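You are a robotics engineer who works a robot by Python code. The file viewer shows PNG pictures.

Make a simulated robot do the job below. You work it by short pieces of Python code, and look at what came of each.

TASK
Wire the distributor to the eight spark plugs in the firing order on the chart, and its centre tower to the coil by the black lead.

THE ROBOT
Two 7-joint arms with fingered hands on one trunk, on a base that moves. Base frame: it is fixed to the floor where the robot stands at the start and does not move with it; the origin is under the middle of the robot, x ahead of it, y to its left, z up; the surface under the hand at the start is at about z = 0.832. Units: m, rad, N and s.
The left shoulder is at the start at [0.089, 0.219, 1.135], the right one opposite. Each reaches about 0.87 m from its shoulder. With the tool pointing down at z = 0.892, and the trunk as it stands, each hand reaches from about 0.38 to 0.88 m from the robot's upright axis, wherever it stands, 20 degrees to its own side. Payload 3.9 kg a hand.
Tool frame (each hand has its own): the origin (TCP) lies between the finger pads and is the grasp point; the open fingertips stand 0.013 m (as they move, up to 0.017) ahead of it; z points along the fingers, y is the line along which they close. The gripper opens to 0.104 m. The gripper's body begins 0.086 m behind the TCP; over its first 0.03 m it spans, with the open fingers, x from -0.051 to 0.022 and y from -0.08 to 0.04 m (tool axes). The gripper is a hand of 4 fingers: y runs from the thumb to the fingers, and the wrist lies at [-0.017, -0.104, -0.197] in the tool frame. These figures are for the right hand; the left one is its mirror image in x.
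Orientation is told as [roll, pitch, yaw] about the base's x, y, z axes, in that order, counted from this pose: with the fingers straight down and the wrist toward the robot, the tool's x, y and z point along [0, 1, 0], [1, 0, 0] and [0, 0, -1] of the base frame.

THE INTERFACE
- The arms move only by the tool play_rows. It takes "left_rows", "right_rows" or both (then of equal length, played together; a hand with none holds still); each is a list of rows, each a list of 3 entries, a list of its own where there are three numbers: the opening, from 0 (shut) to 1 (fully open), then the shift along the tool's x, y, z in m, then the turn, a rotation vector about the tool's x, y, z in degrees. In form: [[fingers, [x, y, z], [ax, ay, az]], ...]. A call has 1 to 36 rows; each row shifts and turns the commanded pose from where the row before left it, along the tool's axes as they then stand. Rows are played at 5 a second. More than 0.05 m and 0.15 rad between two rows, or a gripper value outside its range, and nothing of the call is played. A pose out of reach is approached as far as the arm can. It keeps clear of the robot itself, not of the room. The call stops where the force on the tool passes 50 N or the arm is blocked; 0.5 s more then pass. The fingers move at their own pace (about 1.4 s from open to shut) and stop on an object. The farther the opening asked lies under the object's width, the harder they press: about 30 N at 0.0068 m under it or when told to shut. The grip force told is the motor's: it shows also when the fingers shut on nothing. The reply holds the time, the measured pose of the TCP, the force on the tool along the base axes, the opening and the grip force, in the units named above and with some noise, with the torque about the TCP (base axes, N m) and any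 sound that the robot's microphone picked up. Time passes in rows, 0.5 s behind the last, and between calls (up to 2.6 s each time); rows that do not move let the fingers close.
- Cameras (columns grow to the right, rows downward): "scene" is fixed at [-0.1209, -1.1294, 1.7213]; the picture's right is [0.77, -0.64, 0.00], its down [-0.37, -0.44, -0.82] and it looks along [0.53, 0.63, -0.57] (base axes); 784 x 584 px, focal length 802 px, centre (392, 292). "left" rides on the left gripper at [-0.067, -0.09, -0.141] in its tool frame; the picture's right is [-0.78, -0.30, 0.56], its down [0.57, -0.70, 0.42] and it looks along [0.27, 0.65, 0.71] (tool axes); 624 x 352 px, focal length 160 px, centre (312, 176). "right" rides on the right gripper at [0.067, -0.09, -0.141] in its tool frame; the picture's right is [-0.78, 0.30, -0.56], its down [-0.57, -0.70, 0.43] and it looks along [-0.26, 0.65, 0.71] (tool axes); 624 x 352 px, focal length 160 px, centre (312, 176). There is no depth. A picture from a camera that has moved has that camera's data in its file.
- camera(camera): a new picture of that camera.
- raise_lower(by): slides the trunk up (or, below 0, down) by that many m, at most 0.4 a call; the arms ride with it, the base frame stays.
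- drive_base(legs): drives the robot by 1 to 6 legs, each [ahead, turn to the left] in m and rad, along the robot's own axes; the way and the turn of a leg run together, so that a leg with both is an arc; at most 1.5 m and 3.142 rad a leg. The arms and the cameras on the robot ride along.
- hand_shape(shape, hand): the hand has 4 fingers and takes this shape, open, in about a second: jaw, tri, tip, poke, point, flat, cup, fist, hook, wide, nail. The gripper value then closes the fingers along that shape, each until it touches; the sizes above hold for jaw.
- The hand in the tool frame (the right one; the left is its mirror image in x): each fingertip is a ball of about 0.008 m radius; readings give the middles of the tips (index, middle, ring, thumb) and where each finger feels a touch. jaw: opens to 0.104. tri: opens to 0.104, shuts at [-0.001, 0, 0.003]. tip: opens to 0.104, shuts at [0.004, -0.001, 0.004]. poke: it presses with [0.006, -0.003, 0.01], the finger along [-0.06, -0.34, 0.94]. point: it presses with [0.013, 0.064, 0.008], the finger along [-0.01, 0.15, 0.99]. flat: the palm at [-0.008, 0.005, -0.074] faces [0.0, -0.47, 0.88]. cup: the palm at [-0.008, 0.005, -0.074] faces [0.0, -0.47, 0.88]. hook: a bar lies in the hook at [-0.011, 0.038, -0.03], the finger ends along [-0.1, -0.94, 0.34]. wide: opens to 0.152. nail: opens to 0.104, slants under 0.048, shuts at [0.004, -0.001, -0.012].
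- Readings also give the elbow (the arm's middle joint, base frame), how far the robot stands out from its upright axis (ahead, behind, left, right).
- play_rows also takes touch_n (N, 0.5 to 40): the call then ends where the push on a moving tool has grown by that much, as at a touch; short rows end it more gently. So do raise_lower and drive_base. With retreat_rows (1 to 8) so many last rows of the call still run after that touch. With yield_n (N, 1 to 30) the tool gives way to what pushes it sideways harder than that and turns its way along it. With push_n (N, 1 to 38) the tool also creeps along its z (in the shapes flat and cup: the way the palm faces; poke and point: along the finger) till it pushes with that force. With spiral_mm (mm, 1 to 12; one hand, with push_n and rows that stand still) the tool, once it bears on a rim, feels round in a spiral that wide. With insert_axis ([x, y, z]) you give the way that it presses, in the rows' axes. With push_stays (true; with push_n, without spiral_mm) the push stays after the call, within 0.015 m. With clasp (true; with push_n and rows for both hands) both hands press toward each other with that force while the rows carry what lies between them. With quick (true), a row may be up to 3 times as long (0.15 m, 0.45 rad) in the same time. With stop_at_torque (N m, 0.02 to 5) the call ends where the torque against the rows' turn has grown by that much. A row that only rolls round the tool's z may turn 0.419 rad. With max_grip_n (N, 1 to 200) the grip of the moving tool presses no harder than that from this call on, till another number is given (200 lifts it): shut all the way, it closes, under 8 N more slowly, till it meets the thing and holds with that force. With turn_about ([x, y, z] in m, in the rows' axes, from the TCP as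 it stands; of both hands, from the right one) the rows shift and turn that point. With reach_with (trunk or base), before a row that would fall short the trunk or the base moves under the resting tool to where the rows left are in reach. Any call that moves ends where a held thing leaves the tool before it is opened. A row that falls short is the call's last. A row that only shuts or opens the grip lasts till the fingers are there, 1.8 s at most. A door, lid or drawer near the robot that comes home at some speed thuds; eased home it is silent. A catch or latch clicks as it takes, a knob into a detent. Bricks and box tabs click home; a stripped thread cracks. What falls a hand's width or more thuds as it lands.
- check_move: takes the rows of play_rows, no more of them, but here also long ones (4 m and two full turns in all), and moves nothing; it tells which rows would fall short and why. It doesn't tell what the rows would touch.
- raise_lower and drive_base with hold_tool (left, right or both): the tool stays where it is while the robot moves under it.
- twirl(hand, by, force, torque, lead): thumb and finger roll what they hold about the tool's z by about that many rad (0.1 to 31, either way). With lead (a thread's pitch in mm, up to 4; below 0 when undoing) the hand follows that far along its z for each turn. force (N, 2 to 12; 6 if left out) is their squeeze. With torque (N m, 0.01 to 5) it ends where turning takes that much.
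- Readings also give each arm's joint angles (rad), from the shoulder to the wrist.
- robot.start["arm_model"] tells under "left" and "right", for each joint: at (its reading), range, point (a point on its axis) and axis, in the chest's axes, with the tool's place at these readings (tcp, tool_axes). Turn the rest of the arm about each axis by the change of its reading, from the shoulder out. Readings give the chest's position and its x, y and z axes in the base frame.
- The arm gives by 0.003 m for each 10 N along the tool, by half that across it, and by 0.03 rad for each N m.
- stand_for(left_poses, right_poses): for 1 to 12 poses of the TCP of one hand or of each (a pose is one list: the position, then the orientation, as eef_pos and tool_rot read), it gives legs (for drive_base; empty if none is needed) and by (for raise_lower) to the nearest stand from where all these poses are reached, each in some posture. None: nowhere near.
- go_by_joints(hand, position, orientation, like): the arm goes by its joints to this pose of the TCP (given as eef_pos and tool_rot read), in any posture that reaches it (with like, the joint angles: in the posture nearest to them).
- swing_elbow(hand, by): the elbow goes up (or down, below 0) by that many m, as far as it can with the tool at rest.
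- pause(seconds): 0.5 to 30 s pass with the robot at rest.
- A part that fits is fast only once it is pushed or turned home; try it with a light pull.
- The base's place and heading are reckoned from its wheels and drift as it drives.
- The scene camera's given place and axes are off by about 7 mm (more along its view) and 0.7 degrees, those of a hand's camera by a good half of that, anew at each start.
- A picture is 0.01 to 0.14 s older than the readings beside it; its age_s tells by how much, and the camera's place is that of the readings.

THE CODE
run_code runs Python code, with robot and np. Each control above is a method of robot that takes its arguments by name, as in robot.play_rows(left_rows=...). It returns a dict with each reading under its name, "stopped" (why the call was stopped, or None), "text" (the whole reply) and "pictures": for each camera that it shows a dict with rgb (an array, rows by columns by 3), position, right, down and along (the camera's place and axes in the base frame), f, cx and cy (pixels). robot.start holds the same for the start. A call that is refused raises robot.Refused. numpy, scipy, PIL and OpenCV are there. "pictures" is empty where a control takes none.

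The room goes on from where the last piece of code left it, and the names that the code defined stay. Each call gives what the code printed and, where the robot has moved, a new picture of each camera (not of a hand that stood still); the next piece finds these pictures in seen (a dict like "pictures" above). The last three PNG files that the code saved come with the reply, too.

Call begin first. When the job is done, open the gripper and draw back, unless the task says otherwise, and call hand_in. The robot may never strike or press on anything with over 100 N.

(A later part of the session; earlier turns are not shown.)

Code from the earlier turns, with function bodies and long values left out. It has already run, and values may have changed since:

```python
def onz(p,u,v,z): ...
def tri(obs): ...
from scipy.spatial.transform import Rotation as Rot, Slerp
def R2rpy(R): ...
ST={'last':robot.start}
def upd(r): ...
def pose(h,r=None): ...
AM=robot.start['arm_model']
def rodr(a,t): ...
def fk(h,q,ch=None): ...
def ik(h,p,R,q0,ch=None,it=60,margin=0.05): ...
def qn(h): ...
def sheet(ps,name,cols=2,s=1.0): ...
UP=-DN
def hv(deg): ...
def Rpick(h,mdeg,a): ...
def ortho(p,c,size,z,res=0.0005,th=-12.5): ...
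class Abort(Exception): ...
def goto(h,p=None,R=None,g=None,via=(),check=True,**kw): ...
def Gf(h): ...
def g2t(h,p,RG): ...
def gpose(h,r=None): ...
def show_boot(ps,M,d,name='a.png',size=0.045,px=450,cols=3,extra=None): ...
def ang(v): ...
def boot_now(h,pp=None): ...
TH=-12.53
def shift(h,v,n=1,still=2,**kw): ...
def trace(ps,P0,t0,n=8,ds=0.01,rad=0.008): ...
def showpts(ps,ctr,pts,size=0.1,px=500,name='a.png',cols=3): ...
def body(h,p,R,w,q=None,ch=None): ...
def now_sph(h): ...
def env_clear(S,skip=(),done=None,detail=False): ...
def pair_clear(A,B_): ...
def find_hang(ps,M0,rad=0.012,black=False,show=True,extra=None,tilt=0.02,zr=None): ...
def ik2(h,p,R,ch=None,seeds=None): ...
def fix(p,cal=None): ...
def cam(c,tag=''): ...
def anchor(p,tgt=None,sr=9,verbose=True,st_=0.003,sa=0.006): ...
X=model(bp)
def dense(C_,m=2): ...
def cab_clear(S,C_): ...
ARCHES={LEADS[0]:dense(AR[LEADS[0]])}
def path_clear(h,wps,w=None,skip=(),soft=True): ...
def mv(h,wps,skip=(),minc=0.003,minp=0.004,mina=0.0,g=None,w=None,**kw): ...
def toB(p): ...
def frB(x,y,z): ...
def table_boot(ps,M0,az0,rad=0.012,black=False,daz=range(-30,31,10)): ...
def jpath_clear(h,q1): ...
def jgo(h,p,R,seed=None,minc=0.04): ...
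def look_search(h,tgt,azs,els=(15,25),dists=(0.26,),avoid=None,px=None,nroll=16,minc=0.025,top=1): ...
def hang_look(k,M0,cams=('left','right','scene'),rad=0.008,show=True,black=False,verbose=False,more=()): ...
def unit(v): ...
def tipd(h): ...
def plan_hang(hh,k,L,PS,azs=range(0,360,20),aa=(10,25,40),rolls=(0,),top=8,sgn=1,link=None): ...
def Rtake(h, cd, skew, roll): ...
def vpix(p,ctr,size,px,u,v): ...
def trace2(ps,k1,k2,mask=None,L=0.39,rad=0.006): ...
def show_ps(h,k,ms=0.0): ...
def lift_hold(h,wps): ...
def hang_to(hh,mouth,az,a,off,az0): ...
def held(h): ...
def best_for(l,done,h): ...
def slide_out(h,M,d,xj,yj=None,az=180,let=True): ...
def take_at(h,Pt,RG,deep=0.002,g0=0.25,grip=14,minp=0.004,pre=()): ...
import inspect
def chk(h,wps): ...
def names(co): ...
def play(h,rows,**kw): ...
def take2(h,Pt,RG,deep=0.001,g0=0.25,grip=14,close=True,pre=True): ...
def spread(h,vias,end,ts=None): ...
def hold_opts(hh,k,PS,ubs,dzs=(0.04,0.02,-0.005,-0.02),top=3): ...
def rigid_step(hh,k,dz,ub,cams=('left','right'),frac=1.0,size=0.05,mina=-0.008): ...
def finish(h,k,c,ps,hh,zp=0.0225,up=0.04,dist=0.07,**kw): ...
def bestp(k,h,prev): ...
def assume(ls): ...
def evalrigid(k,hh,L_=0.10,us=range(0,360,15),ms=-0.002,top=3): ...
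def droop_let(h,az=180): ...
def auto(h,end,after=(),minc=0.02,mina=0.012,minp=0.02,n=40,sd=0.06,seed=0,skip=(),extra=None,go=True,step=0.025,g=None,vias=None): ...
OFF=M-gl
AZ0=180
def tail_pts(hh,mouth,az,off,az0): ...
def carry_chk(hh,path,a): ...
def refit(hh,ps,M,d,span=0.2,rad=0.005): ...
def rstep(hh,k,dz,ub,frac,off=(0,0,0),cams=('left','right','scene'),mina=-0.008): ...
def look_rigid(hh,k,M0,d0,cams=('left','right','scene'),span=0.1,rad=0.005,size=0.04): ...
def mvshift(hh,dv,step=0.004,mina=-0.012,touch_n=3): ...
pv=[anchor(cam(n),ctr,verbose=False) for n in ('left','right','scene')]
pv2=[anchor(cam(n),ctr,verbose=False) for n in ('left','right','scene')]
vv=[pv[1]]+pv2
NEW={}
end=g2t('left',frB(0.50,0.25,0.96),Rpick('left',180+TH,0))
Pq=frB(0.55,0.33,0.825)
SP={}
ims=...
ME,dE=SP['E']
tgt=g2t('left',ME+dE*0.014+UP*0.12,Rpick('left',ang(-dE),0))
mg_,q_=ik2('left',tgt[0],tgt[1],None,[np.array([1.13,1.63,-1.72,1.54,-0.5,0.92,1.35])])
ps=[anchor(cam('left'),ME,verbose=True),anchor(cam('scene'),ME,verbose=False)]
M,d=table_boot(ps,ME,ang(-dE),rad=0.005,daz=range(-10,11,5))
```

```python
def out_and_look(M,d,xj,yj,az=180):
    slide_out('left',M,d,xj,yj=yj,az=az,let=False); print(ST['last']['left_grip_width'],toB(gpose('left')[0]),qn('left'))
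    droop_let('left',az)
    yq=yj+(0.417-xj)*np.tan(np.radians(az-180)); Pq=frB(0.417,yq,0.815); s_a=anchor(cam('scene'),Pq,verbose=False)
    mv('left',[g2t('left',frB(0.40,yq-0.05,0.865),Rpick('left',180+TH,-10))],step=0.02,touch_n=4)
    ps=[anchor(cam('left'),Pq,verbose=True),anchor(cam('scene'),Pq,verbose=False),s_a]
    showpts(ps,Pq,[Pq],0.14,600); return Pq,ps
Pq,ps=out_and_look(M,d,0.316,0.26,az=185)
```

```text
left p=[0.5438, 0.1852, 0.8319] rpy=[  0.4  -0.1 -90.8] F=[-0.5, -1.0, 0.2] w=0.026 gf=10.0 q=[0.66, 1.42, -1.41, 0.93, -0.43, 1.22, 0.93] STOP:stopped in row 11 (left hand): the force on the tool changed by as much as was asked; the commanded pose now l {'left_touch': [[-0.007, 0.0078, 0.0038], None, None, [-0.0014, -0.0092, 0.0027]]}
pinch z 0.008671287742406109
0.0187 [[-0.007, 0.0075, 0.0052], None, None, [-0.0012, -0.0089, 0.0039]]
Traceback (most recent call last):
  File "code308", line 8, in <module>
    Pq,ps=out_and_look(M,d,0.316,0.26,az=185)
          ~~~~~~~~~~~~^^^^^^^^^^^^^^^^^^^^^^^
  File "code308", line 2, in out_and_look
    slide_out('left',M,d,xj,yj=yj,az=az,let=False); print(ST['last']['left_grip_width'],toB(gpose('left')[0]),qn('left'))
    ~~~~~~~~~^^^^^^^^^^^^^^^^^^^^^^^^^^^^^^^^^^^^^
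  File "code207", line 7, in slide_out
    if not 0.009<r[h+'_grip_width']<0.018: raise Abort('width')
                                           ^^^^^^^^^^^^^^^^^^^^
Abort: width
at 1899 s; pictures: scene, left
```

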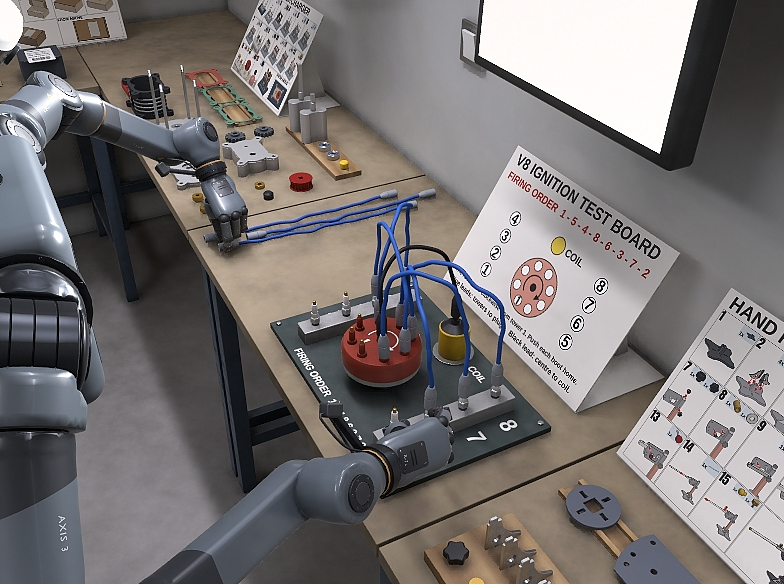

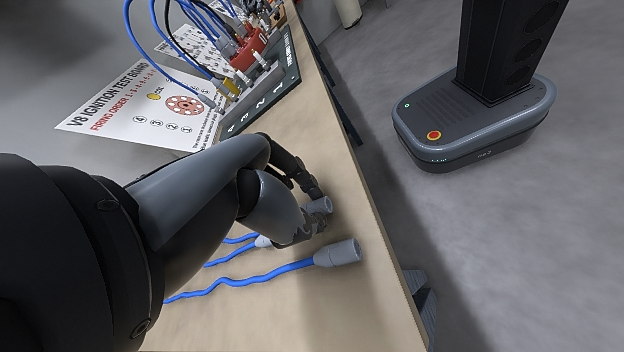

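```python
def slide_rest(h,xj,yj,az):
    g_,RG=gpose(h); P1=frB(xj,yj,g_[2]+0.004)+hv(az+TH)*0.028
    r=goto(h,*g2t(h,P1,Rpick(h,az+TH,0)),via=[g2t(h,g_+UP*0.004,RG)],step=0.008,astep=0.04,touch_n=5,quiet=True); print(r[h+'_grip_width'],r.get(h+'_touch'))
    if r['stopped'] or r[h+'_grip_width']<0.009: raise Abort('slide')
def drop_look(xj,yj,az):
    droop_let('left',az)
    yq=yj+(0.417-xj)*np.tan(np.radians(az-180)); Pq=frB(0.417,yq,0.815); s_a=anchor(cam('scene'),Pq,verbose=False)
    mv('left',[g2t('left',frB(0.40,yq-0.05,0.865),Rpick('left',180+TH,-10))],step=0.02,touch_n=4)
    ps=[anchor(cam('left'),Pq,verbose=True),anchor(cam('scene'),Pq,verbose=False),s_a]
    showpts(ps,Pq,[Pq],0.14,600); return Pq,ps
slide_rest('left',0.316,0.26,185); Pq,ps=drop_look(0.316,0.26,185)
```

```text
0.0149 [[-0.0067, 0.0079, 0.0047], None, None, [-0.0026, -0.0081, 0.0054]]
0.0149
left anchor mm [1.2 0.2 0.5] deg [-0.03  0.01  0.14] n 2 rms 0.28
at 1922 s; pictures: scene, left, a.png
```

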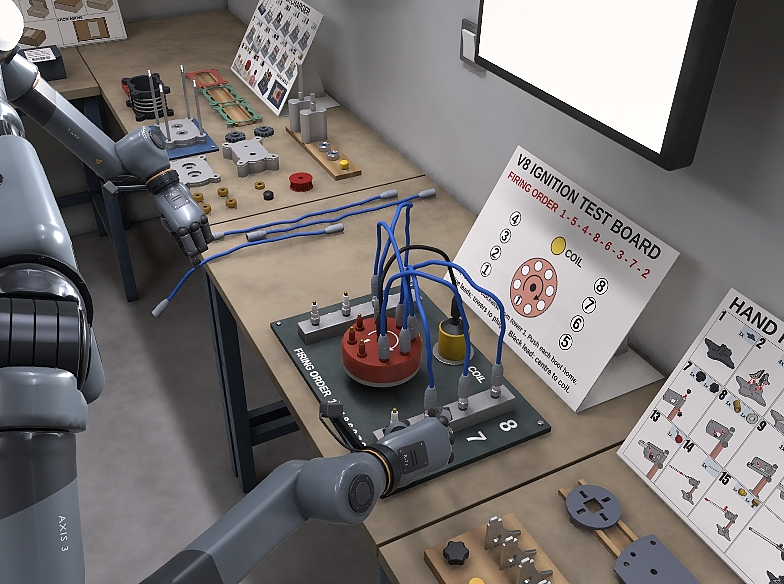

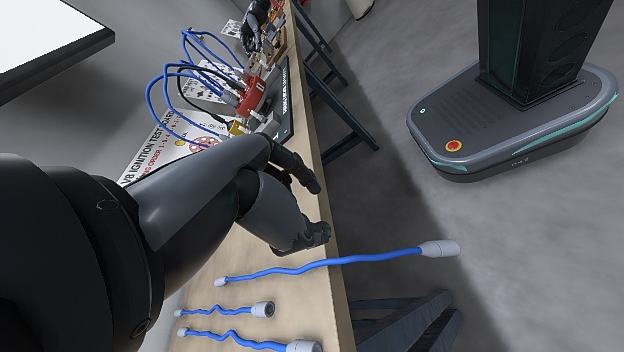

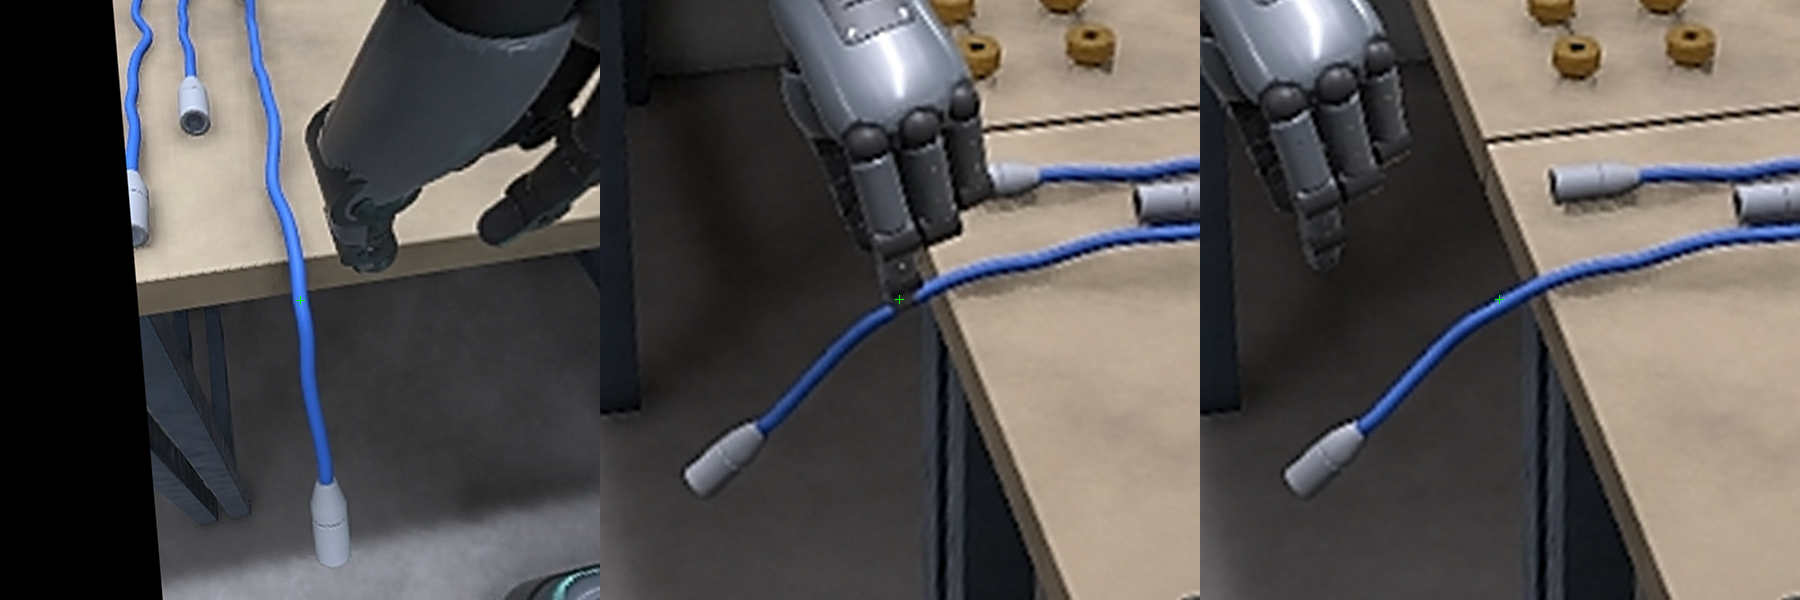

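```python
def edge_take(ps,Pq,jl,js,xt=0.4185,skew=18):
    vs=[ps[0],ps[2]]; Jb=tri([vpix(vs[0],Pq,0.14,600,*jl),vpix(vs[1],Pq,0.14,600,*js)])
    T_,s_=trace(vs,Jb,unit(Pq-Jb),n=14,rad=0.006); xb=toB(T_)[:,0]; sI=np.interp(xt,xb,np.arange(len(T_))); at=lambda s:np.array([np.interp(s,np.arange(len(T_)),T_[:,j]) for j in range(3)])
    Pt=at(sI); cd=unit(at(sI-2)-at(sI+2)); print('L',round(sI*0.01,3),toB(Pt),'slope',np.degrees(np.arcsin(cd[2])).round(),'az',round(ang(cd)-TH),np.round(s_,2))
    if min(s_[:12])<0.7: showpts(vs,Pq,T_,0.1,550); raise Abort('trace')
    RG=Rtake('left',cd,skew,0); mv('left',[g2t('left',Pt-RG[:,2]*0.05,RG)],step=0.012,g=0.25); take2('left',Pt,RG,deep=0.001); return sI*0.01
Lh=edge_take(ps,Pq,(327,483),(163,430))
```

```text
L 0.095 [0.4185 0.2678 0.8146] slope -28.0 az 178 [0.98 0.98 0.98 0.98 0.98 0.98 0.98 0.98 0.96 0.97 0.96 0.87 0.88 0.88]
err mm (tool) [-1.3  0.6  1.8] None
tipd 0.0206 [-0.0077, 0.0064, 0.0042] [-0.0007, -0.013, 0.0041] None
at 1932 s; pictures: scene, left, a.png
```

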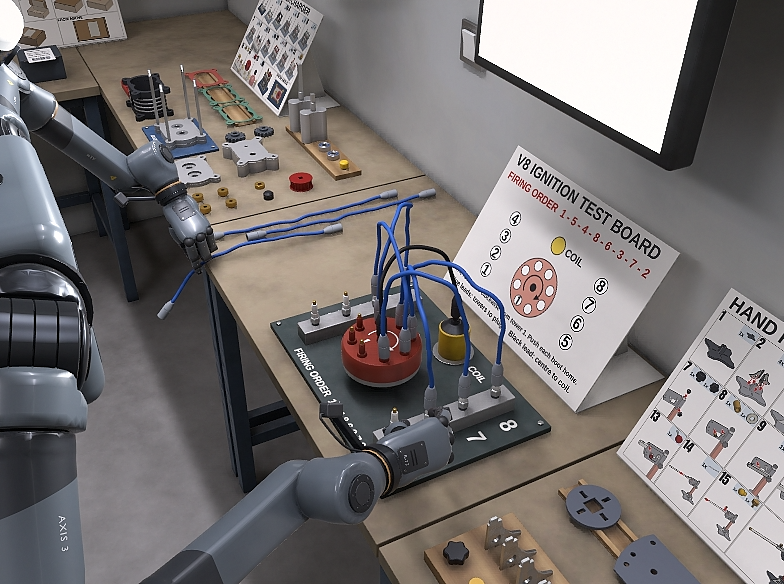

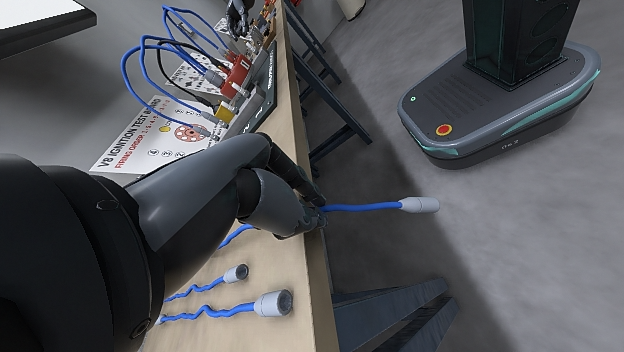

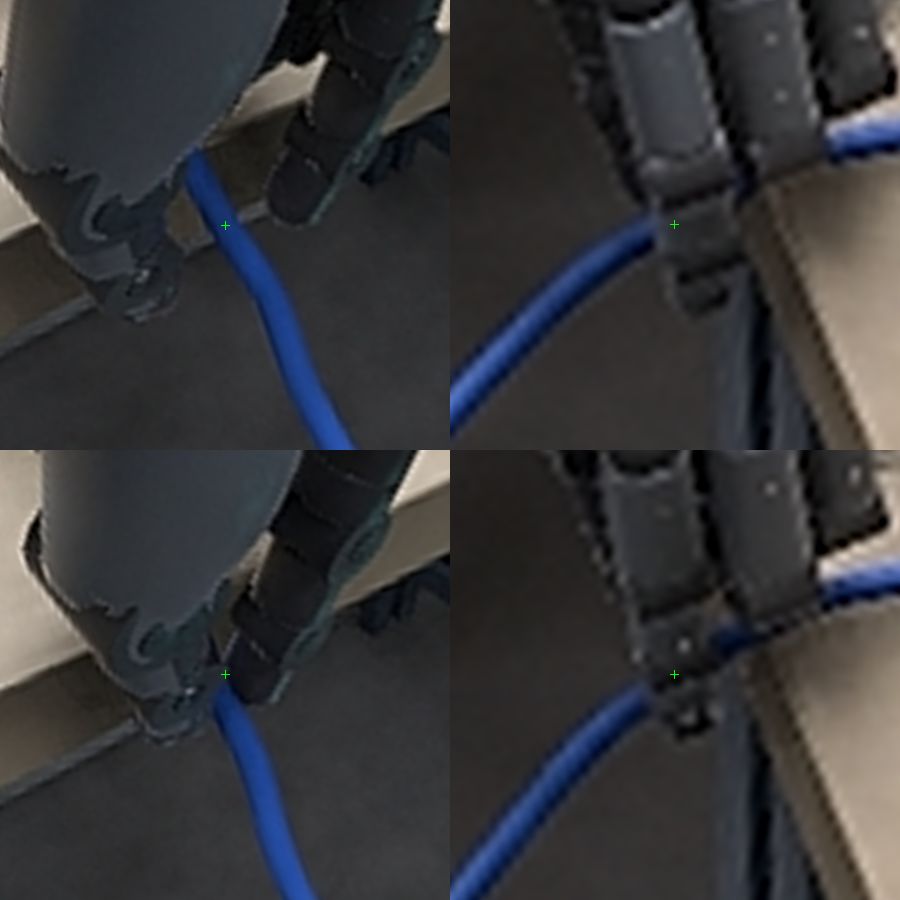

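```python
h='left'; shift(h,UP*0.012,3,4); print(tipd(h)); held(h)
lift_hold(h,[(frB(0.425,0.255,0.88),Rpick(h,180+TH,8)),(frB(0.44,0.23,0.97),Rpick(h,183+TH,22)),(frB(0.45,0.19,1.08),Rpick(h,186+TH,32)),(frB(0.45,0.15,1.17),Rpick(h,188+TH,34)),(frB(0.44,0.10,1.26),Rpick(h,190+TH,34))])
upd(robot.pause(seconds=2)); print(qn(h))
PS2=show_ps('right','T2',0.002)
r1=plan_hang('left','T2',0.295,PS2,azs=range(90,270,20),aa=(16,),skew=18,top=8)
```

```text
0.0206
0.0206 [-0.0077, 0.0064, 0.0042] [-0.0007, -0.013, 0.0041]
0.0206 [-0.0077, 0.0064, 0.0042] [-0.0007, -0.013, 0.0041]
0.0206 [-0.0077, 0.0064, 0.0042] [-0.0007, -0.013, 0.0041]
0.0206 [-0.0077, 0.0064, 0.0042] [-0.0007, -0.013, 0.0041]
0.0206 [-0.0077, 0.0064, 0.0042] [-0.0007, -0.013, 0.0041]
[ 1.216  1.67  -0.993  1.429 -0.618  1.885  2.463]
T2 right [(25, 180, 16, 11, 0.3), (33, 180, 17, 8, 0.4), (33, 190, 12, 7, 0.4), (25, 170, 21, 7, 0.3), (42, 180, 18, 6, 0.4), (25, 190, 11, 6, 0.2), (33, 170, 22, 5, 0.4), (42, 190, 13, 5, 0.5), (25, 160, 21, 4, 0.3), (52, 180, 19, 3, 0.4), (42, 200, 8, 3, 0.5), (42, 170, 22, 3, 0.3), (33, 160, 21, 3, 0.3), (33, 200, 7, 2, 0.3)]
11.5 az250 a16 ro0 mg0.36 env229 ar137 tail-ar29 | push 25,180 mg0.31 ar16 env11 pair28 tail18 q[1.5, 1.0, -0.9, 2.1, 1.4, -1.2, 1.6]
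8.8 az230 a16 ro0 mg0.38 env241 ar156 tail-ar31 | push 33,180 mg0.44 ar17 env8 pair16 tail23 q[1.4, 1.1, -0.8, 2.1, 1.7, -1.2, 1.1]
8.0 az170 a16 ro0 mg0.24 env197 ar185 tail-ar33 | push 33,190 mg0.40 ar12 env7 pair28 tail19 q[1.3, 0.9, -0.6, 1.7, 2.3, -1.8, 0.0]
6.5 az190 a16 ro0 mg0.50 env234 ar179 tail-ar33 | push 42,190 mg0.53 ar13 env5 pair20 tail23 q[1.3, 1.0, -0.6, 1.9, 2.2, -1.5, 0.3]
6.5 az210 a16 ro0 mg0.47 env252 ar166 tail-ar32 | push 42,190 mg0.53 ar13 env5 pair19 tail24 q[1.3, 1.0, -0.7, 2.0, 2.0, -1.3, 0.7]
at 1959 s; pictures: scene, left
```

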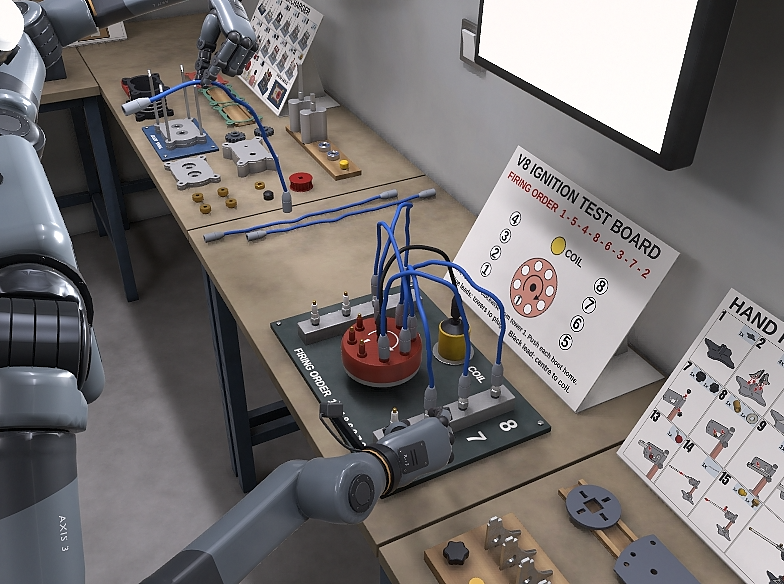

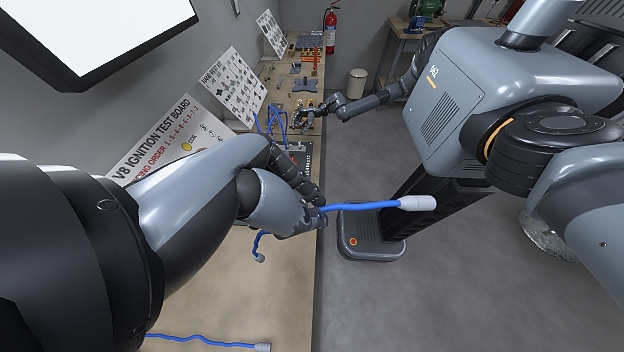

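```python
def meas_both(hl,hs,jl,js,ml,ms,az0):
    global OFF,AZ0
    pl=cam('left'); psn=cam('scene'); gl=gpose('left')[0]
    M0=tri([(fix(pl),*hl),(fix(psn),*hs)]); M,d=find_hang([pl,psn],M0,rad=0.02,zr=0.02,show=False); ims=show_boot([pl,psn],M,d,None,px=380)
    OFF=M-gl; AZ0=az0; print('OFF',toB(M)-toB(gl))
    Jb=tri([(fix(pl),*jl),(fix(psn),*js)]); Mb=tri([(fix(pl),*ml),(fix(psn),*ms)]); db=unit(Jb-Mb)
    Mr,dr=refit('left',[pl,psn],Jb-db*0.042,db,0.1,0.005); sheet(ims+show_boot([pl,psn],Mr,dr,None,px=380),'a.png',4); return M
M=meas_both((260,258),(287,211),(400,204),(149,101),(434,203),(125,109),190)
def hang_opts(hh,k,PS,azs,a,top=3):
    q=qn(hh)
    for az in azs:
        SS=[]
        for dz in (-0.005,-0.02):
            p_,R_=hang_to(hh,X[k]+UP*dz,az,a,OFF,AZ0); q,e,mg,_=ik(hh,p_,R_,q); gp=p_+R_@Gf(hh)[0]; Mb,db=boot_now(hh,(p_,R_))
            SS.append(np.vstack([body(hh,p_,R_,0.003,q),np.c_[np.linspace(Mb,gp,14),np.full(14,0.012)]]))
        SS=np.vstack(SS); T=tail_pts(hh,X[k]-UP*0.005,az,OFF,AZ0); T=T[7:]
        pr=sorted([(min(pair_clear(SS,x[2])*0.5,x[0],(pair_clear(T,x[2])+0.002)),x[1]['beta'],x[1]['ub'],round(pair_clear(SS,x[2])*1e3),round(pair_clear(T,x[2])*1e3),round(x[3]*1e3),round(x[4]*1e3)) for x in PS],reverse=True)[:top]
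        print(az,'mg',round(mg if e<0.002 else -e,2),'tail-ar',round(min(cab_clear(T,C_) for C_ in ARCHES.values())*1e3),'hand-ar',round(min(cab_clear(SS,C_) for C_ in ARCHES.values())*1e3),'(b,u,pair,tail,ar,env)',[x[1:] for x in pr])
hang_opts('left','T2',PS2,range(190,280,15),34)
```

```text
hang [ 0.5827 -0.0007  0.9814] [ 0.0003 -0.0014  1.    ] [1.11, 1.16] [1.11, 1.16]
OFF [ 0.1306  0.0223 -0.2787]
[1.22, 1.12]
mouth [0.3168 0.0144 1.2441] axis [ 0.9876 -0.0689  0.1412] in tool [-0.1025 -0.0283  0.0913] [ 0.7148  0.2046 -0.6688]
190 mg 0.33 tail-ar 29 hand-ar 156 (b,u,pair,tail,ar,env) [(42, 200, -23, 23, 8, 3), (52, 180, -33, 13, 19, 3), (33, 200, -34, 11, 7, 2)]
205 mg 0.18 tail-ar 29 hand-ar 143 (b,u,pair,tail,ar,env) [(33, 170, -34, -16, 22, 5), (33, 180, -34, -10, 17, 8), (42, 180, -35, 0, 18, 6)]
220 mg 0.13 tail-ar 29 hand-ar 131 (b,u,pair,tail,ar,env) [(42, 180, -3, 20, 18, 6), (42, 190, -5, 23, 13, 5), (33, 190, -8, 16, 12, 7)]
235 mg -0.01 tail-ar 28 hand-ar 121 (b,u,pair,tail,ar,env) [(33, 190, 12, 22, 12, 7), (42, 180, 14, 25, 18, 6), (42, 190, 22, 25, 13, 5)]
250 mg -0.02 tail-ar 28 hand-ar 105 (b,u,pair,tail,ar,env) [(33, 180, 24, 23, 17, 8), (25, 180, 15, 19, 16, 11), (33, 190, 29, 22, 12, 7)]
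265 mg 0.37 tail-ar 28 hand-ar 91 (b,u,pair,tail,ar,env) [(25, 180, 33, 20, 16, 11), (33, 180, 31, 23, 17, 8), (33, 190, 36, 23, 12, 7)]
at 1959 s; pictures: a.png
```

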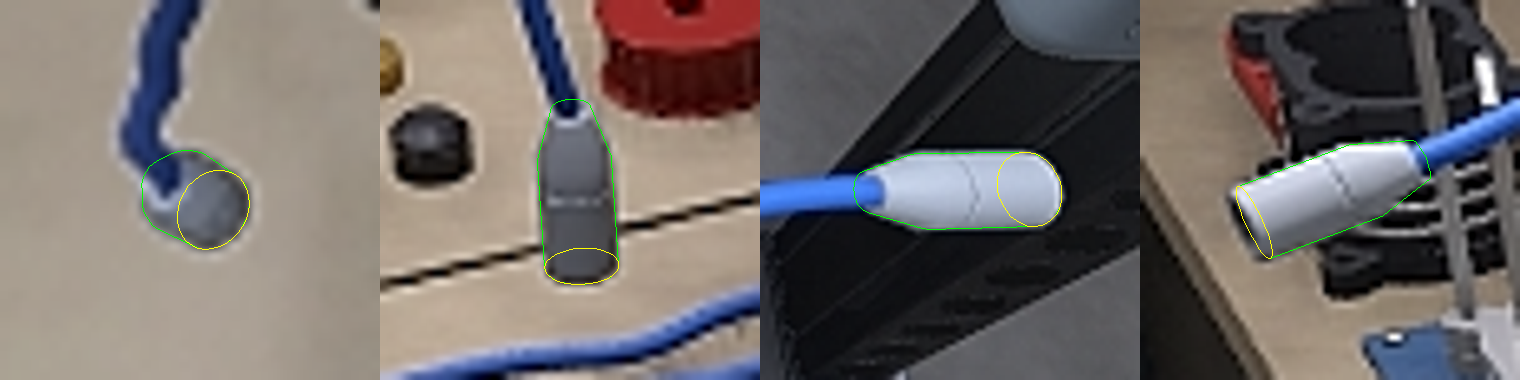

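```python
AC=9
def hang_r(hh,mouth,az,a,roll):
    o=Rot.from_euler('z',az-AZ0,degrees=True).apply(OFF); c=hv(az+TH)*np.cos(np.radians(AC))+UP*np.sin(np.radians(AC))
    return g2t(hh,np.array(mouth)-o,rodr(c,np.radians(roll))@Rpick(hh,az+TH,a))
gl=gpose('left')[0]; Mb,db=boot_now('left'); STICK=np.linspace(Mb,gl,14)-gl
def hang_opts(hh,k,PS,combos,a,top=2):
    for az,roll in combos:
        SS=[]; q=qn(hh)
        for t in (0.33,0.66):
            q=ik(hh,*hang_r(hh,M+(X[k]+UP*0.03-M)*t,AZ0+(az-AZ0)*t,a,roll*t),q)[0]
        for dz in (-0.005,-0.02):
            p_,R_=hang_r(hh,X[k]+UP*dz,az,a,roll); q,e,mg,_=ik(hh,p_,R_,q); gp=p_+R_@Gf(hh)[0]
            SS.append(np.vstack([body(hh,p_,R_,0.003,q),np.c_[gp+Rot.from_euler('z',az-AZ0,degrees=True).apply(STICK),np.full(14,0.014)]]))
        SS=np.vstack(SS); T=tail_pts(hh,X[k]-UP*0.005,az,OFF,AZ0); T=T[7:]
        pr=sorted([(min(pair_clear(SS,x[2])*0.5,x[0],(pair_clear(T,x[2])+0.002)),x[1]['beta'],x[1]['ub'],round(pair_clear(SS,x[2])*1e3),round(pair_clear(T,x[2])*1e3),round(x[3]*1e3),round(x[4]*1e3)) for x in PS],reverse=True)[:top]
        print(az,roll,'mg',round(mg if e<0.002 else -e,2),q.round(1),'tail-ar',round(min(cab_clear(T,C_) for C_ in ARCHES.values())*1e3),'hand-ar',round(min(cab_clear(SS,C_) for C_ in ARCHES.values())*1e3),[x[1:] for x in pr])
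hang_opts('left','T2',PS2,[(az,ro) for az in (240,255,270) for ro in (-45,-30,-15,15,30,45)],34)
```

```text
240 -45 mg -0.12 [ 2.3  0.6 -2.5  1.4  0.2  1.2  3. ] tail-ar 28 hand-ar 89 [(25, 180, 25, 17, 16, 11), (33, 180, 34, 22, 17, 8)]
240 -30 mg -0.09 [ 2.4  0.7 -2.5  1.6  0.3  0.9  3. ] tail-ar 28 hand-ar 99 [(25, 180, 21, 17, 16, 11), (33, 180, 31, 22, 17, 8)]
240 -15 mg -0.05 [ 2.5  0.8 -2.5  1.9  0.3  0.6  3. ] tail-ar 28 hand-ar 109 [(33, 180, 22, 22, 17, 8), (33, 190, 27, 22, 12, 7)]
240 15 mg 0.12 [ 1.5  1.2 -1.3  2.4  1.1 -0.7  1.7] tail-ar 28 hand-ar 117 [(42, 190, 17, 25, 13, 5), (42, 180, 9, 25, 18, 6)]
240 30 mg 0.05 [ 1.1  1.2 -1.1  2.5  0.5 -0.8  1.9] tail-ar 28 hand-ar 117 [(42, 190, 7, 25, 13, 5), (42, 200, 17, 25, 8, 3)]
240 45 mg 0.07 [ 0.7  1.  -0.9  2.4  0.  -0.8  1.8] tail-ar 28 hand-ar 117 [(52, 180, -8, 28, 19, 3), (42, 180, -17, 25, 18, 6)]
255 -45 mg -0.16 [ 2.3  0.7 -2.5  1.7  0.5  0.8  3. ] tail-ar 28 hand-ar 83 [(25, 180, 53, 20, 16, 11), (33, 180, 62, 23, 17, 8)]
255 -30 mg -0.12 [ 2.5  0.7 -2.5  1.9  0.6  0.5  3. ] tail-ar 28 hand-ar 92 [(25, 180, 51, 20, 16, 11), (33, 180, 60, 23, 17, 8)]
255 -15 mg -0.07 [ 2.6  0.8 -2.5  2.   0.6  0.2  3. ] tail-ar 28 hand-ar 98 [(25, 180, 37, 20, 16, 11), (33, 180, 47, 23, 17, 8)]
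255 15 mg 0.19 [ 1.4  1.  -1.1  2.3  0.8 -1.1  1.9] tail-ar 28 hand-ar 99 [(33, 190, 16, 23, 12, 7), (33, 180, 13, 23, 17, 8)]
255 30 mg 0.14 [ 1.   0.8 -0.9  2.4  0.3 -1.2  1.8] tail-ar 28 hand-ar 99 [(42, 200, 4, 25, 8, 3), (33, 200, 0, 22, 7, 2)]
255 45 mg 0.17 [ 0.7  0.6 -0.9  2.3 -0.2 -1.1  1.6] tail-ar 28 hand-ar 99 [(33, 190, -27, 23, 12, 7), (33, 200, -30, 22, 7, 2)]
270 -45 mg -0.17 [ 2.5  0.7 -2.5  2.   1.   0.3  3. ] tail-ar 28 hand-ar 79 [(33, 180, 28, 23, 17, 8), (33, 190, 39, 23, 12, 7)]
270 -30 mg -0.12 [ 2.6  0.7 -2.5  2.1  1.   0.2  3. ] tail-ar 28 hand-ar 85 [(25, 180, 17, 20, 16, 11), (33, 180, 27, 23, 17, 8)]
270 -15 mg -0.07 [ 2.7  0.7 -2.5  2.1  1.   0.   3. ] tail-ar 28 hand-ar 85 [(25, 180, 23, 20, 16, 11), (33, 180, 29, 23, 17, 8)]
270 15 mg 0.29 [ 1.4  0.8 -1.1  2.2  0.7 -1.4  2.1] tail-ar 28 hand-ar 85 [(42, 200, 8, 25, 8, 3), (52, 180, 5, 28, 19, 3)]
270 30 mg 0.29 [ 1.   0.6 -1.   2.2  0.1 -1.5  1.9] tail-ar 28 hand-ar 85 [(25, 160, -31, 21, 21, 4), (42, 200, -31, 25, 8, 3)]
270 45 mg 0.36 [ 0.7  0.3 -0.9  2.2 -0.4 -1.4  1.6] tail-ar 28 hand-ar 84 [(33, 200, -48, 23, 7, 2), (42, 190, -56, 25, 13, 5)]
at 1959 s; pictures: none, as the robot has not moved
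```

```python
def carry2(hh,path,a,test=True):
    oth=now_sph('left' if hh=='right' else 'right'); res=[]
    for (m0,a0,_),(m1,a1,_2) in zip(path,path[1:]):
        w=[1,1,1]
        for t in np.linspace(0,1,8):
            T=tail_pts(hh,m0+(m1-m0)*t,a0+(a1-a0)*t,OFF,AZ0); w=np.minimum(w,[pair_clear(T,oth),min(cab_clear(T,C_) for C_ in ARCHES.values()),env_clear(T)[0]])
        res.append((w*1e3).round().astype(int).tolist())
    wps=[hang_r(hh,m_,az_,a,ro) for m_,az_,ro in path[1:]]; print('other/arch/env',res,path_clear(hh,wps),chk(hh,wps).split('\n')[0][:170]); return wps
for ro in (20,35):
    path=[(M,190,0),(frB(0.56,-0.02,0.99),200,ro),(frB(0.54,-0.10,0.985),225,ro),(frB(0.54,-0.15,0.98),250,ro*0.5),(frB(0.548,-0.168,0.965),258,0)]
    wps=carry2('left',path,34)
```

```text
other/arch/env [[384, 103, 86], [304, 92, 66], [254, 62, 48], [234, 50, 26]] (0.2506, 'light', 0.2529, -0.04, 0.1536, 'T7') left hand would fall short: row 12, 13, 14, 15, 16, 17, 18, 19 (row 12: joint 3, 7 at its end (1 is at the shoulder); short by 0.008 m and 0.052 rad; another posture of t
other/arch/env [[384, 103, 86], [304, 92, 66], [254, 62, 48], [234, 50, 26]] (0.2506, 'light', 0.2529, -0.01, 0.1536, 'T7') left hand would fall short: row 20, 21 (row 20: joint 2 at its end (1 is at the shoulder); short by 0.003 m and 0.017 rad; another posture of the arm reaches the last pos
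at 1959 s; pictures: scene
```

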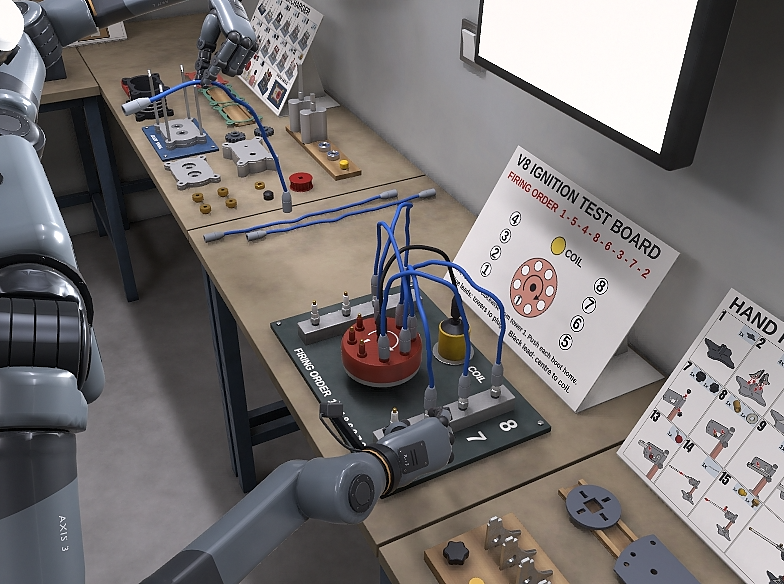

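```python
mv('left',wps[:2],step=0.014,astep=0.05,touch_n=4); held('left'); print(tipd('left'),qn('left'),ST['last']['left_elbow'])
print(chk('left',wps[2:]).split('\n')[0][:170])
```

```text
0.0206 [ 1.052  1.855 -0.93   2.419 -0.318  0.236  2.81 ] [0.2045, 0.2354, 1.3278]
left hand would fall short: row 2, 3, 4, 5, 6, 9 (row 2: joint 3, 7 at its end (1 is at the shoulder); short by 0.004 m and 0.035 rad; another posture of the arm reaches
at 1972 s; pictures: scene, left
```

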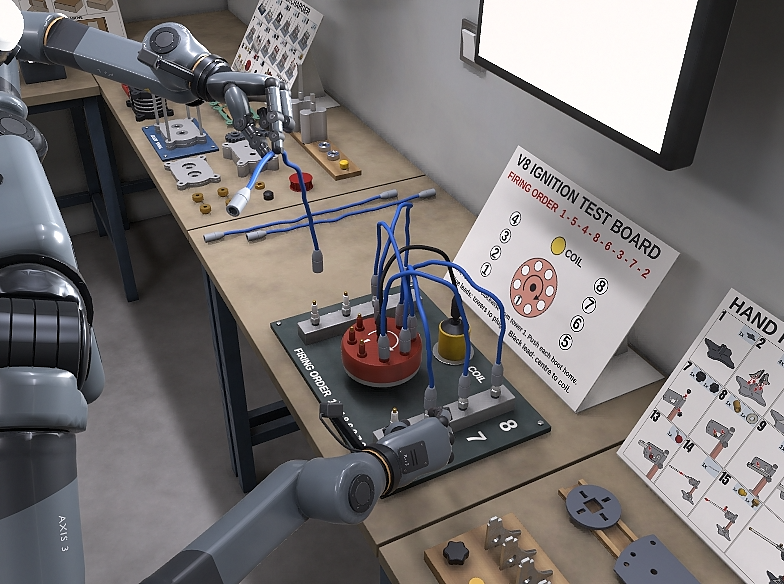

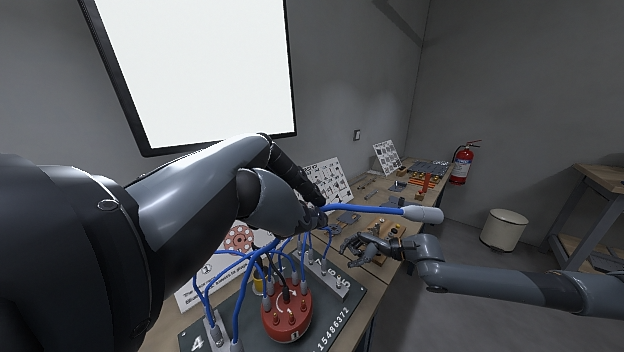

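```python
p_,R_=pose('left'); q0_=qn('left'); best=[]
for sd_ in ([1.05,1.5,-0.93,2.42,1.3,-0.3,1.2],[1.0,1.3,-0.8,2.4,1.6,-0.4,0.8],[1.05,1.7,-0.93,2.42,1.5,-0.15,1.0]):
    q,e,mg,pts=ik('left',p_,R_,np.array(sd_),it=12)
    dev=[(np.linalg.norm(fk('left',q0_+(q-q0_)*t)[0]-p_),np.linalg.norm(Rot.from_matrix(R_.T@fk('left',q0_+(q-q0_)*t)[1]).as_rotvec())) for t in np.linspace(0,1,11)]
    print(q.round(2),round(e,4),round(mg,2),np.max(dev,0).round(3)); best.append(q)
```

```text
[ 0.07  2.1   0.45  2.46  2.81 -0.18  0.15] 0.0011 0.05 [0.122 0.272]
[ 0.07  2.1   0.45  2.46  2.81 -0.18  0.15] 0.0011 0.05 [0.122 0.272]
[ 0.07  2.1   0.45  2.46  2.81 -0.18  0.15] 0.0011 0.05 [0.122 0.272]
at 1972 s; pictures: none, as the robot has not moved
```

```python
def ikloc(h,p,R,q0,it=40):
    m=AM[h]; q=np.array(q0,float)
    for _ in range(it):
        pp,RR,pts,axs=fk(h,q); e=np.r_[p-pp,0.3*Rot.from_matrix(R@RR.T).as_rotvec()]; Jm=np.vstack([np.cross(axs,pp-pts).T,0.3*axs.T])
        dq=Jm.T@np.linalg.solve(Jm@Jm.T+1e-4*np.eye(6),e); q=np.clip(q+dq*min(1,0.3/max(np.abs(dq).max(),1e-9)),m['lo']+0.04,m['hi']-0.04)
    return q,np.linalg.norm(e),np.minimum(q-m['lo'],m['hi']-q).min()
def jdev(h,q):
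    q0_=qn(h); P=[];
    for t in np.linspace(0,1,13):
        p_,R_=fk(h,q0_+(q-q0_)*t)[:2]; P.append(np.r_[toB(p_+R_@Gf(h)[0]),np.degrees(np.arcsin((R_@Gf(h)[1])[2,0]))])
    return np.array(P)[::3].round(2).tolist()
for az,ro,mo in ((230,45,frB(0.55,-0.11,1.0)),(235,35,frB(0.55,-0.11,1.0)),(240,30,frB(0.55,-0.12,1.0))):
    p_,R_=hang_r('left',mo,az,34,ro)
    for sd_ in ([0.9,1.3,-0.9,2.4,0.1,-0.5,2.0],[1.1,1.2,-1.1,2.4,0.5,-0.8,1.9]):
        q,e,mg=ikloc('left',p_,R_,sd_); print(az,ro,q.round(2),round(e,4),round(mg,2),jdev('left',q))
```

```text
230 45 [ 0.77  1.73 -0.67  2.47  0.05 -0.12  2.34] 0.0391 0.04 [[0.44, -0.19, 1.26, -29.13], [0.45, -0.2, 1.27, -27.91], [0.47, -0.2, 1.28, -26.86], [0.48, -0.2, 1.28, -26.07], [0.49, -0.19, 1.28, -25.51]]
230 45 [ 0.75  1.73 -0.66  2.47  0.07 -0.13  2.32] 0.042 0.04 [[0.44, -0.19, 1.26, -29.13], [0.45, -0.2, 1.27, -27.88], [0.47, -0.2, 1.28, -26.83], [0.48, -0.2, 1.29, -26.03], [0.49, -0.19, 1.29, -25.5]]
235 35 [ 1.23  1.77 -0.94  2.47  0.9  -0.34  1.76] 0.1038 0.04 [[0.44, -0.19, 1.26, -29.13], [0.47, -0.19, 1.31, -28.4], [0.5, -0.19, 1.33, -28.41], [0.53, -0.17, 1.33, -28.95], [0.54, -0.16, 1.31, -29.14]]
235 35 [ 1.1   1.74 -0.8   2.47  0.94 -0.37  1.72] 0.1012 0.04 [[0.44, -0.19, 1.26, -29.13], [0.47, -0.19, 1.31, -28.31], [0.5, -0.19, 1.33, -28.38], [0.53, -0.17, 1.33, -29.09], [0.54, -0.17, 1.31, -29.42]]
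240 30 [ 1.34  1.6  -0.95  2.47  1.   -0.58  1.76] 0.0771 0.04 [[0.44, -0.19, 1.26, -29.13], [0.48, -0.2, 1.32, -29.19], [0.51, -0.2, 1.35, -30.61], [0.53, -0.2, 1.34, -32.17], [0.54, -0.2, 1.3, -31.47]]
240 30 [ 1.21  1.56 -0.81  2.47  1.02 -0.64  1.72] 0.0729 0.04 [[0.44, -0.19, 1.26, -29.13], [0.48, -0.2, 1.32, -28.97], [0.51, -0.2, 1.35, -30.51], [0.53, -0.2, 1.34, -32.3], [0.53, -0.2, 1.3, -31.7]]
at 1972 s; pictures: none, as the robot has not moved
```

```python
def jtail(h,q):
    q0_=qn(h); out=[]; w=[1,1]
    for t in np.linspace(0,1,13):
        p_,R_=fk(h,q0_+(q-q0_)*t)[:2]; RG=R_@Gf(h)[1]; gp=p_+R_@Gf(h)[0]; c=-RG[:,0]*np.cos(np.radians(25))+RG[:,2]*np.sin(np.radians(25)); az=ang(c)-TH
        o=Rot.from_euler('z',az-AZ0,degrees=True).apply(OFF); T=tail_pts(h,gp+o,az,OFF,AZ0); w=np.minimum(w,[min(cab_clear(T,C_) for C_ in ARCHES.values()),env_clear(T)[0]]); out.append(np.r_[toB(gp+o),np.degrees(np.arcsin(c[2]))])
    return (w*1e3).round(),np.array(out)[::3].round(2).tolist()
for az,ro,mo in ((240,35,frB(0.52,-0.19,1.0)),(245,25,frB(0.51,-0.2,1.0)),(235,40,frB(0.52,-0.2,0.99)),(250,15,frB(0.51,-0.19,1.0))):
    p_,R_=hang_r('left',mo,az,34,ro)
    q,e,mg=ikloc('left',p_,R_,[1.1,1.2,-1.1,2.3,0.5,-0.8,1.9]); print(az,ro,q.round(2),round(e,4),round(mg,2),*jtail('left',q))
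```

```text
240 35 [ 1.22  1.19 -0.88  2.47  0.62 -0.95  1.92] 0.0843 0.04 [36. 54.] [[0.54, -0.1, 0.99, 9.22], [0.56, -0.13, 1.04, 12.84], [0.58, -0.13, 1.06, 16.29], [0.59, -0.14, 1.05, 16.55], [0.57, -0.15, 1.01, 10.83]]
245 25 [ 1.42  1.08 -0.91  2.47  0.89 -1.13  1.95] 0.033 0.04 [47. 60.] [[0.54, -0.1, 0.99, 9.22], [0.57, -0.13, 1.06, 15.98], [0.58, -0.15, 1.09, 21.66], [0.57, -0.17, 1.07, 20.86], [0.53, -0.19, 1.01, 10.12]]
235 40 [ 1.16  1.25 -0.96  2.47  0.41 -0.8   1.98] 0.1003 0.04 [27. 37.] [[0.54, -0.1, 0.99, 9.22], [0.56, -0.12, 1.02, 11.41], [0.58, -0.13, 1.04, 13.46], [0.59, -0.14, 1.03, 13.65], [0.58, -0.15, 1.0, 10.02]]
250 15 [ 1.56  1.1  -0.94  2.44  1.17 -1.17  1.94] 0.0 0.07 [50. 61.] [[0.54, -0.1, 0.99, 9.22], [0.57, -0.13, 1.08, 18.49], [0.58, -0.14, 1.1, 25.64], [0.56, -0.17, 1.07, 23.5], [0.51, -0.19, 1.0, 9.0]]
at 1972 s; pictures: none, as the robot has not moved
```

```python
q0_=qn('left'); qT=q.copy()
for t in (0.25,0.5,0.75,1.0):
    qq=q0_+(qT-q0_)*t; p_,R_=fk('left',qq)[:2]
    r=upd(robot.go_by_joints(hand='left',position=[float(x) for x in p_],orientation=[float(x) for x in R2rpy(R_)],like=[float(x) for x in qq])); print(r['t'],r['stopped'],qn('left').round(2),qq.round(2),tipd('left')); held('left')
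    if np.abs(qn('left')-qq).max()>0.5: break
```

```text
1973.1 None [ 1.18  1.67 -0.94  2.42 -0.01 -0.1   2.65] [ 1.18  1.67 -0.93  2.42  0.05 -0.11  2.59] 0.0206
1974.6 None [ 1.38  1.51 -1.01  2.43  0.38 -0.44  2.44] [ 1.31  1.48 -0.94  2.43  0.42 -0.47  2.37] 0.0206
1976.1 None [ 1.64  1.38 -1.17  2.44  0.77 -0.7   2.27] [ 1.44  1.29 -0.94  2.43  0.79 -0.82  2.16] 0.0206
1977.8 None [ 1.53  1.08 -0.92  2.44  1.15 -1.19  1.93] [ 1.56  1.1  -0.94  2.44  1.17 -1.17  1.94] 0.0206
at 1978 s; pictures: scene, left
```

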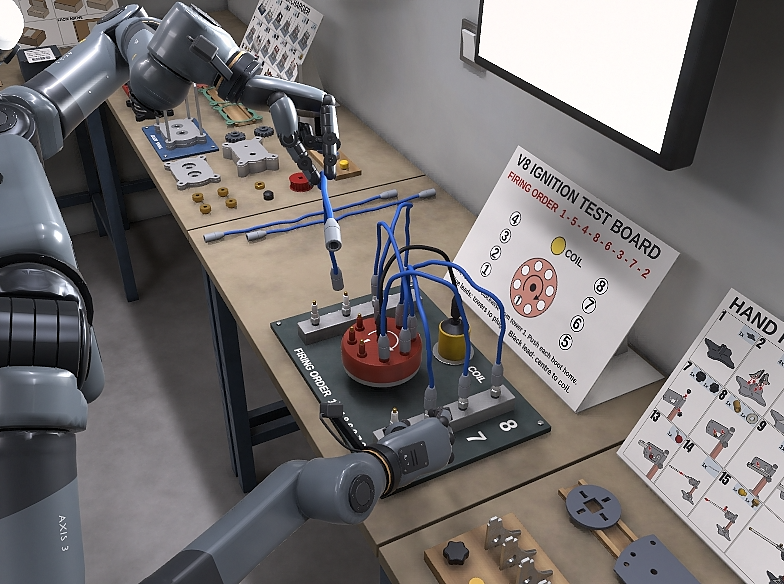

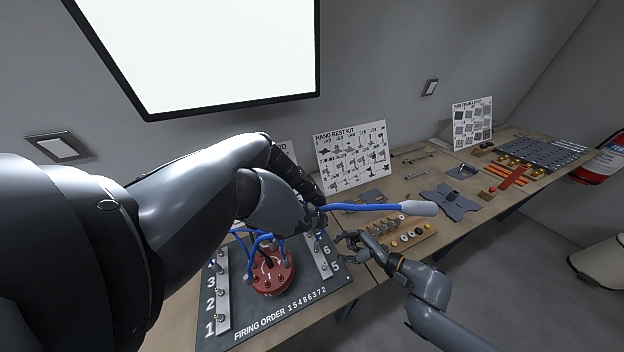

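```python
path=[(frB(0.51,-0.19,1.0),250,15),(frB(0.53,-0.18,0.985),258,3),(frB(0.548,-0.172,0.968),260,0)]
wps=carry2('left',path,34); mv('left',wps,step=0.01,astep=0.05,touch_n=4); held('left'); print(qn('left'))
Mexp=path[-1][0]
tp=np.vstack([tail_pts('left',Mexp,260,OFF,AZ0)[:,:3],tail_pts('left',X['T2'],260,OFF,AZ0)[:,:3]])
LP=look_search('right',X['T2']+UP*0.015,range(150,200,10),els=(10,20),dists=(0.2,0.26),avoid=tp,minc=0.022)
print(toB(LP[0]),LP[1][:,2].round(2)); wr=auto('right',LP,extra=dense(tp[:30]),sd=0.04,go=False,minc=0.018)
```

```text
other/arch/env [[221, 60, 42], [226, 49, 27]] (0.2474, 'light', 0.2529, 0.16, 0.1543, 'T7') every row is in reach
[ 1.548  0.991 -0.967  2.197  1.351 -1.29   1.861]
[(190, 10, np.float64(0.0), 0.39), (190, 10, np.float64(0.0), 0.53), (180, 10, np.float64(0.0), 0.42), (190, 20, np.float64(0.0), 0.41), (190, 20, np.float64(0.0), 0.41)]
[ 0.4605 -0.2745  0.8803] [ 0.84  0.18 -0.51]
auto 1 (0.019, 'P5', 0.2216, 0.12, 0.0363, 'T5')
at 1985 s; pictures: scene, left
```

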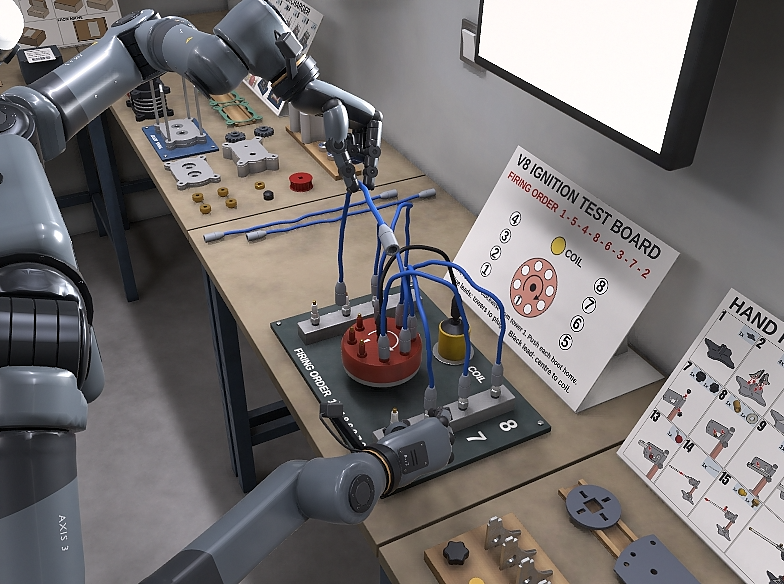

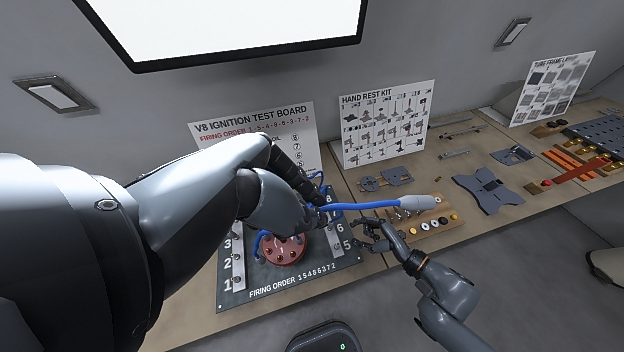

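```python
mv('right',wr,step=0.02,touch_n=5); print(qn('right'))
M,ps=hang_look('T2',Mexp,rad=0.02,cams=('right','scene')); print(toB(M))
```

```text
[-0.426  0.276 -0.869  1.916 -1.421 -1.011  2.62 ]
using ['right', 'scene'] hang [ 0.4996 -0.2816  0.9678] [0.0014 0.0039 1.    ] [1.3, 0.99] [1.3, 0.99]
  rel mm [-22.5  14.3  31.2]
[ 0.5498 -0.1693  0.9678]
at 1995 s; pictures: scene, right, a.png
```

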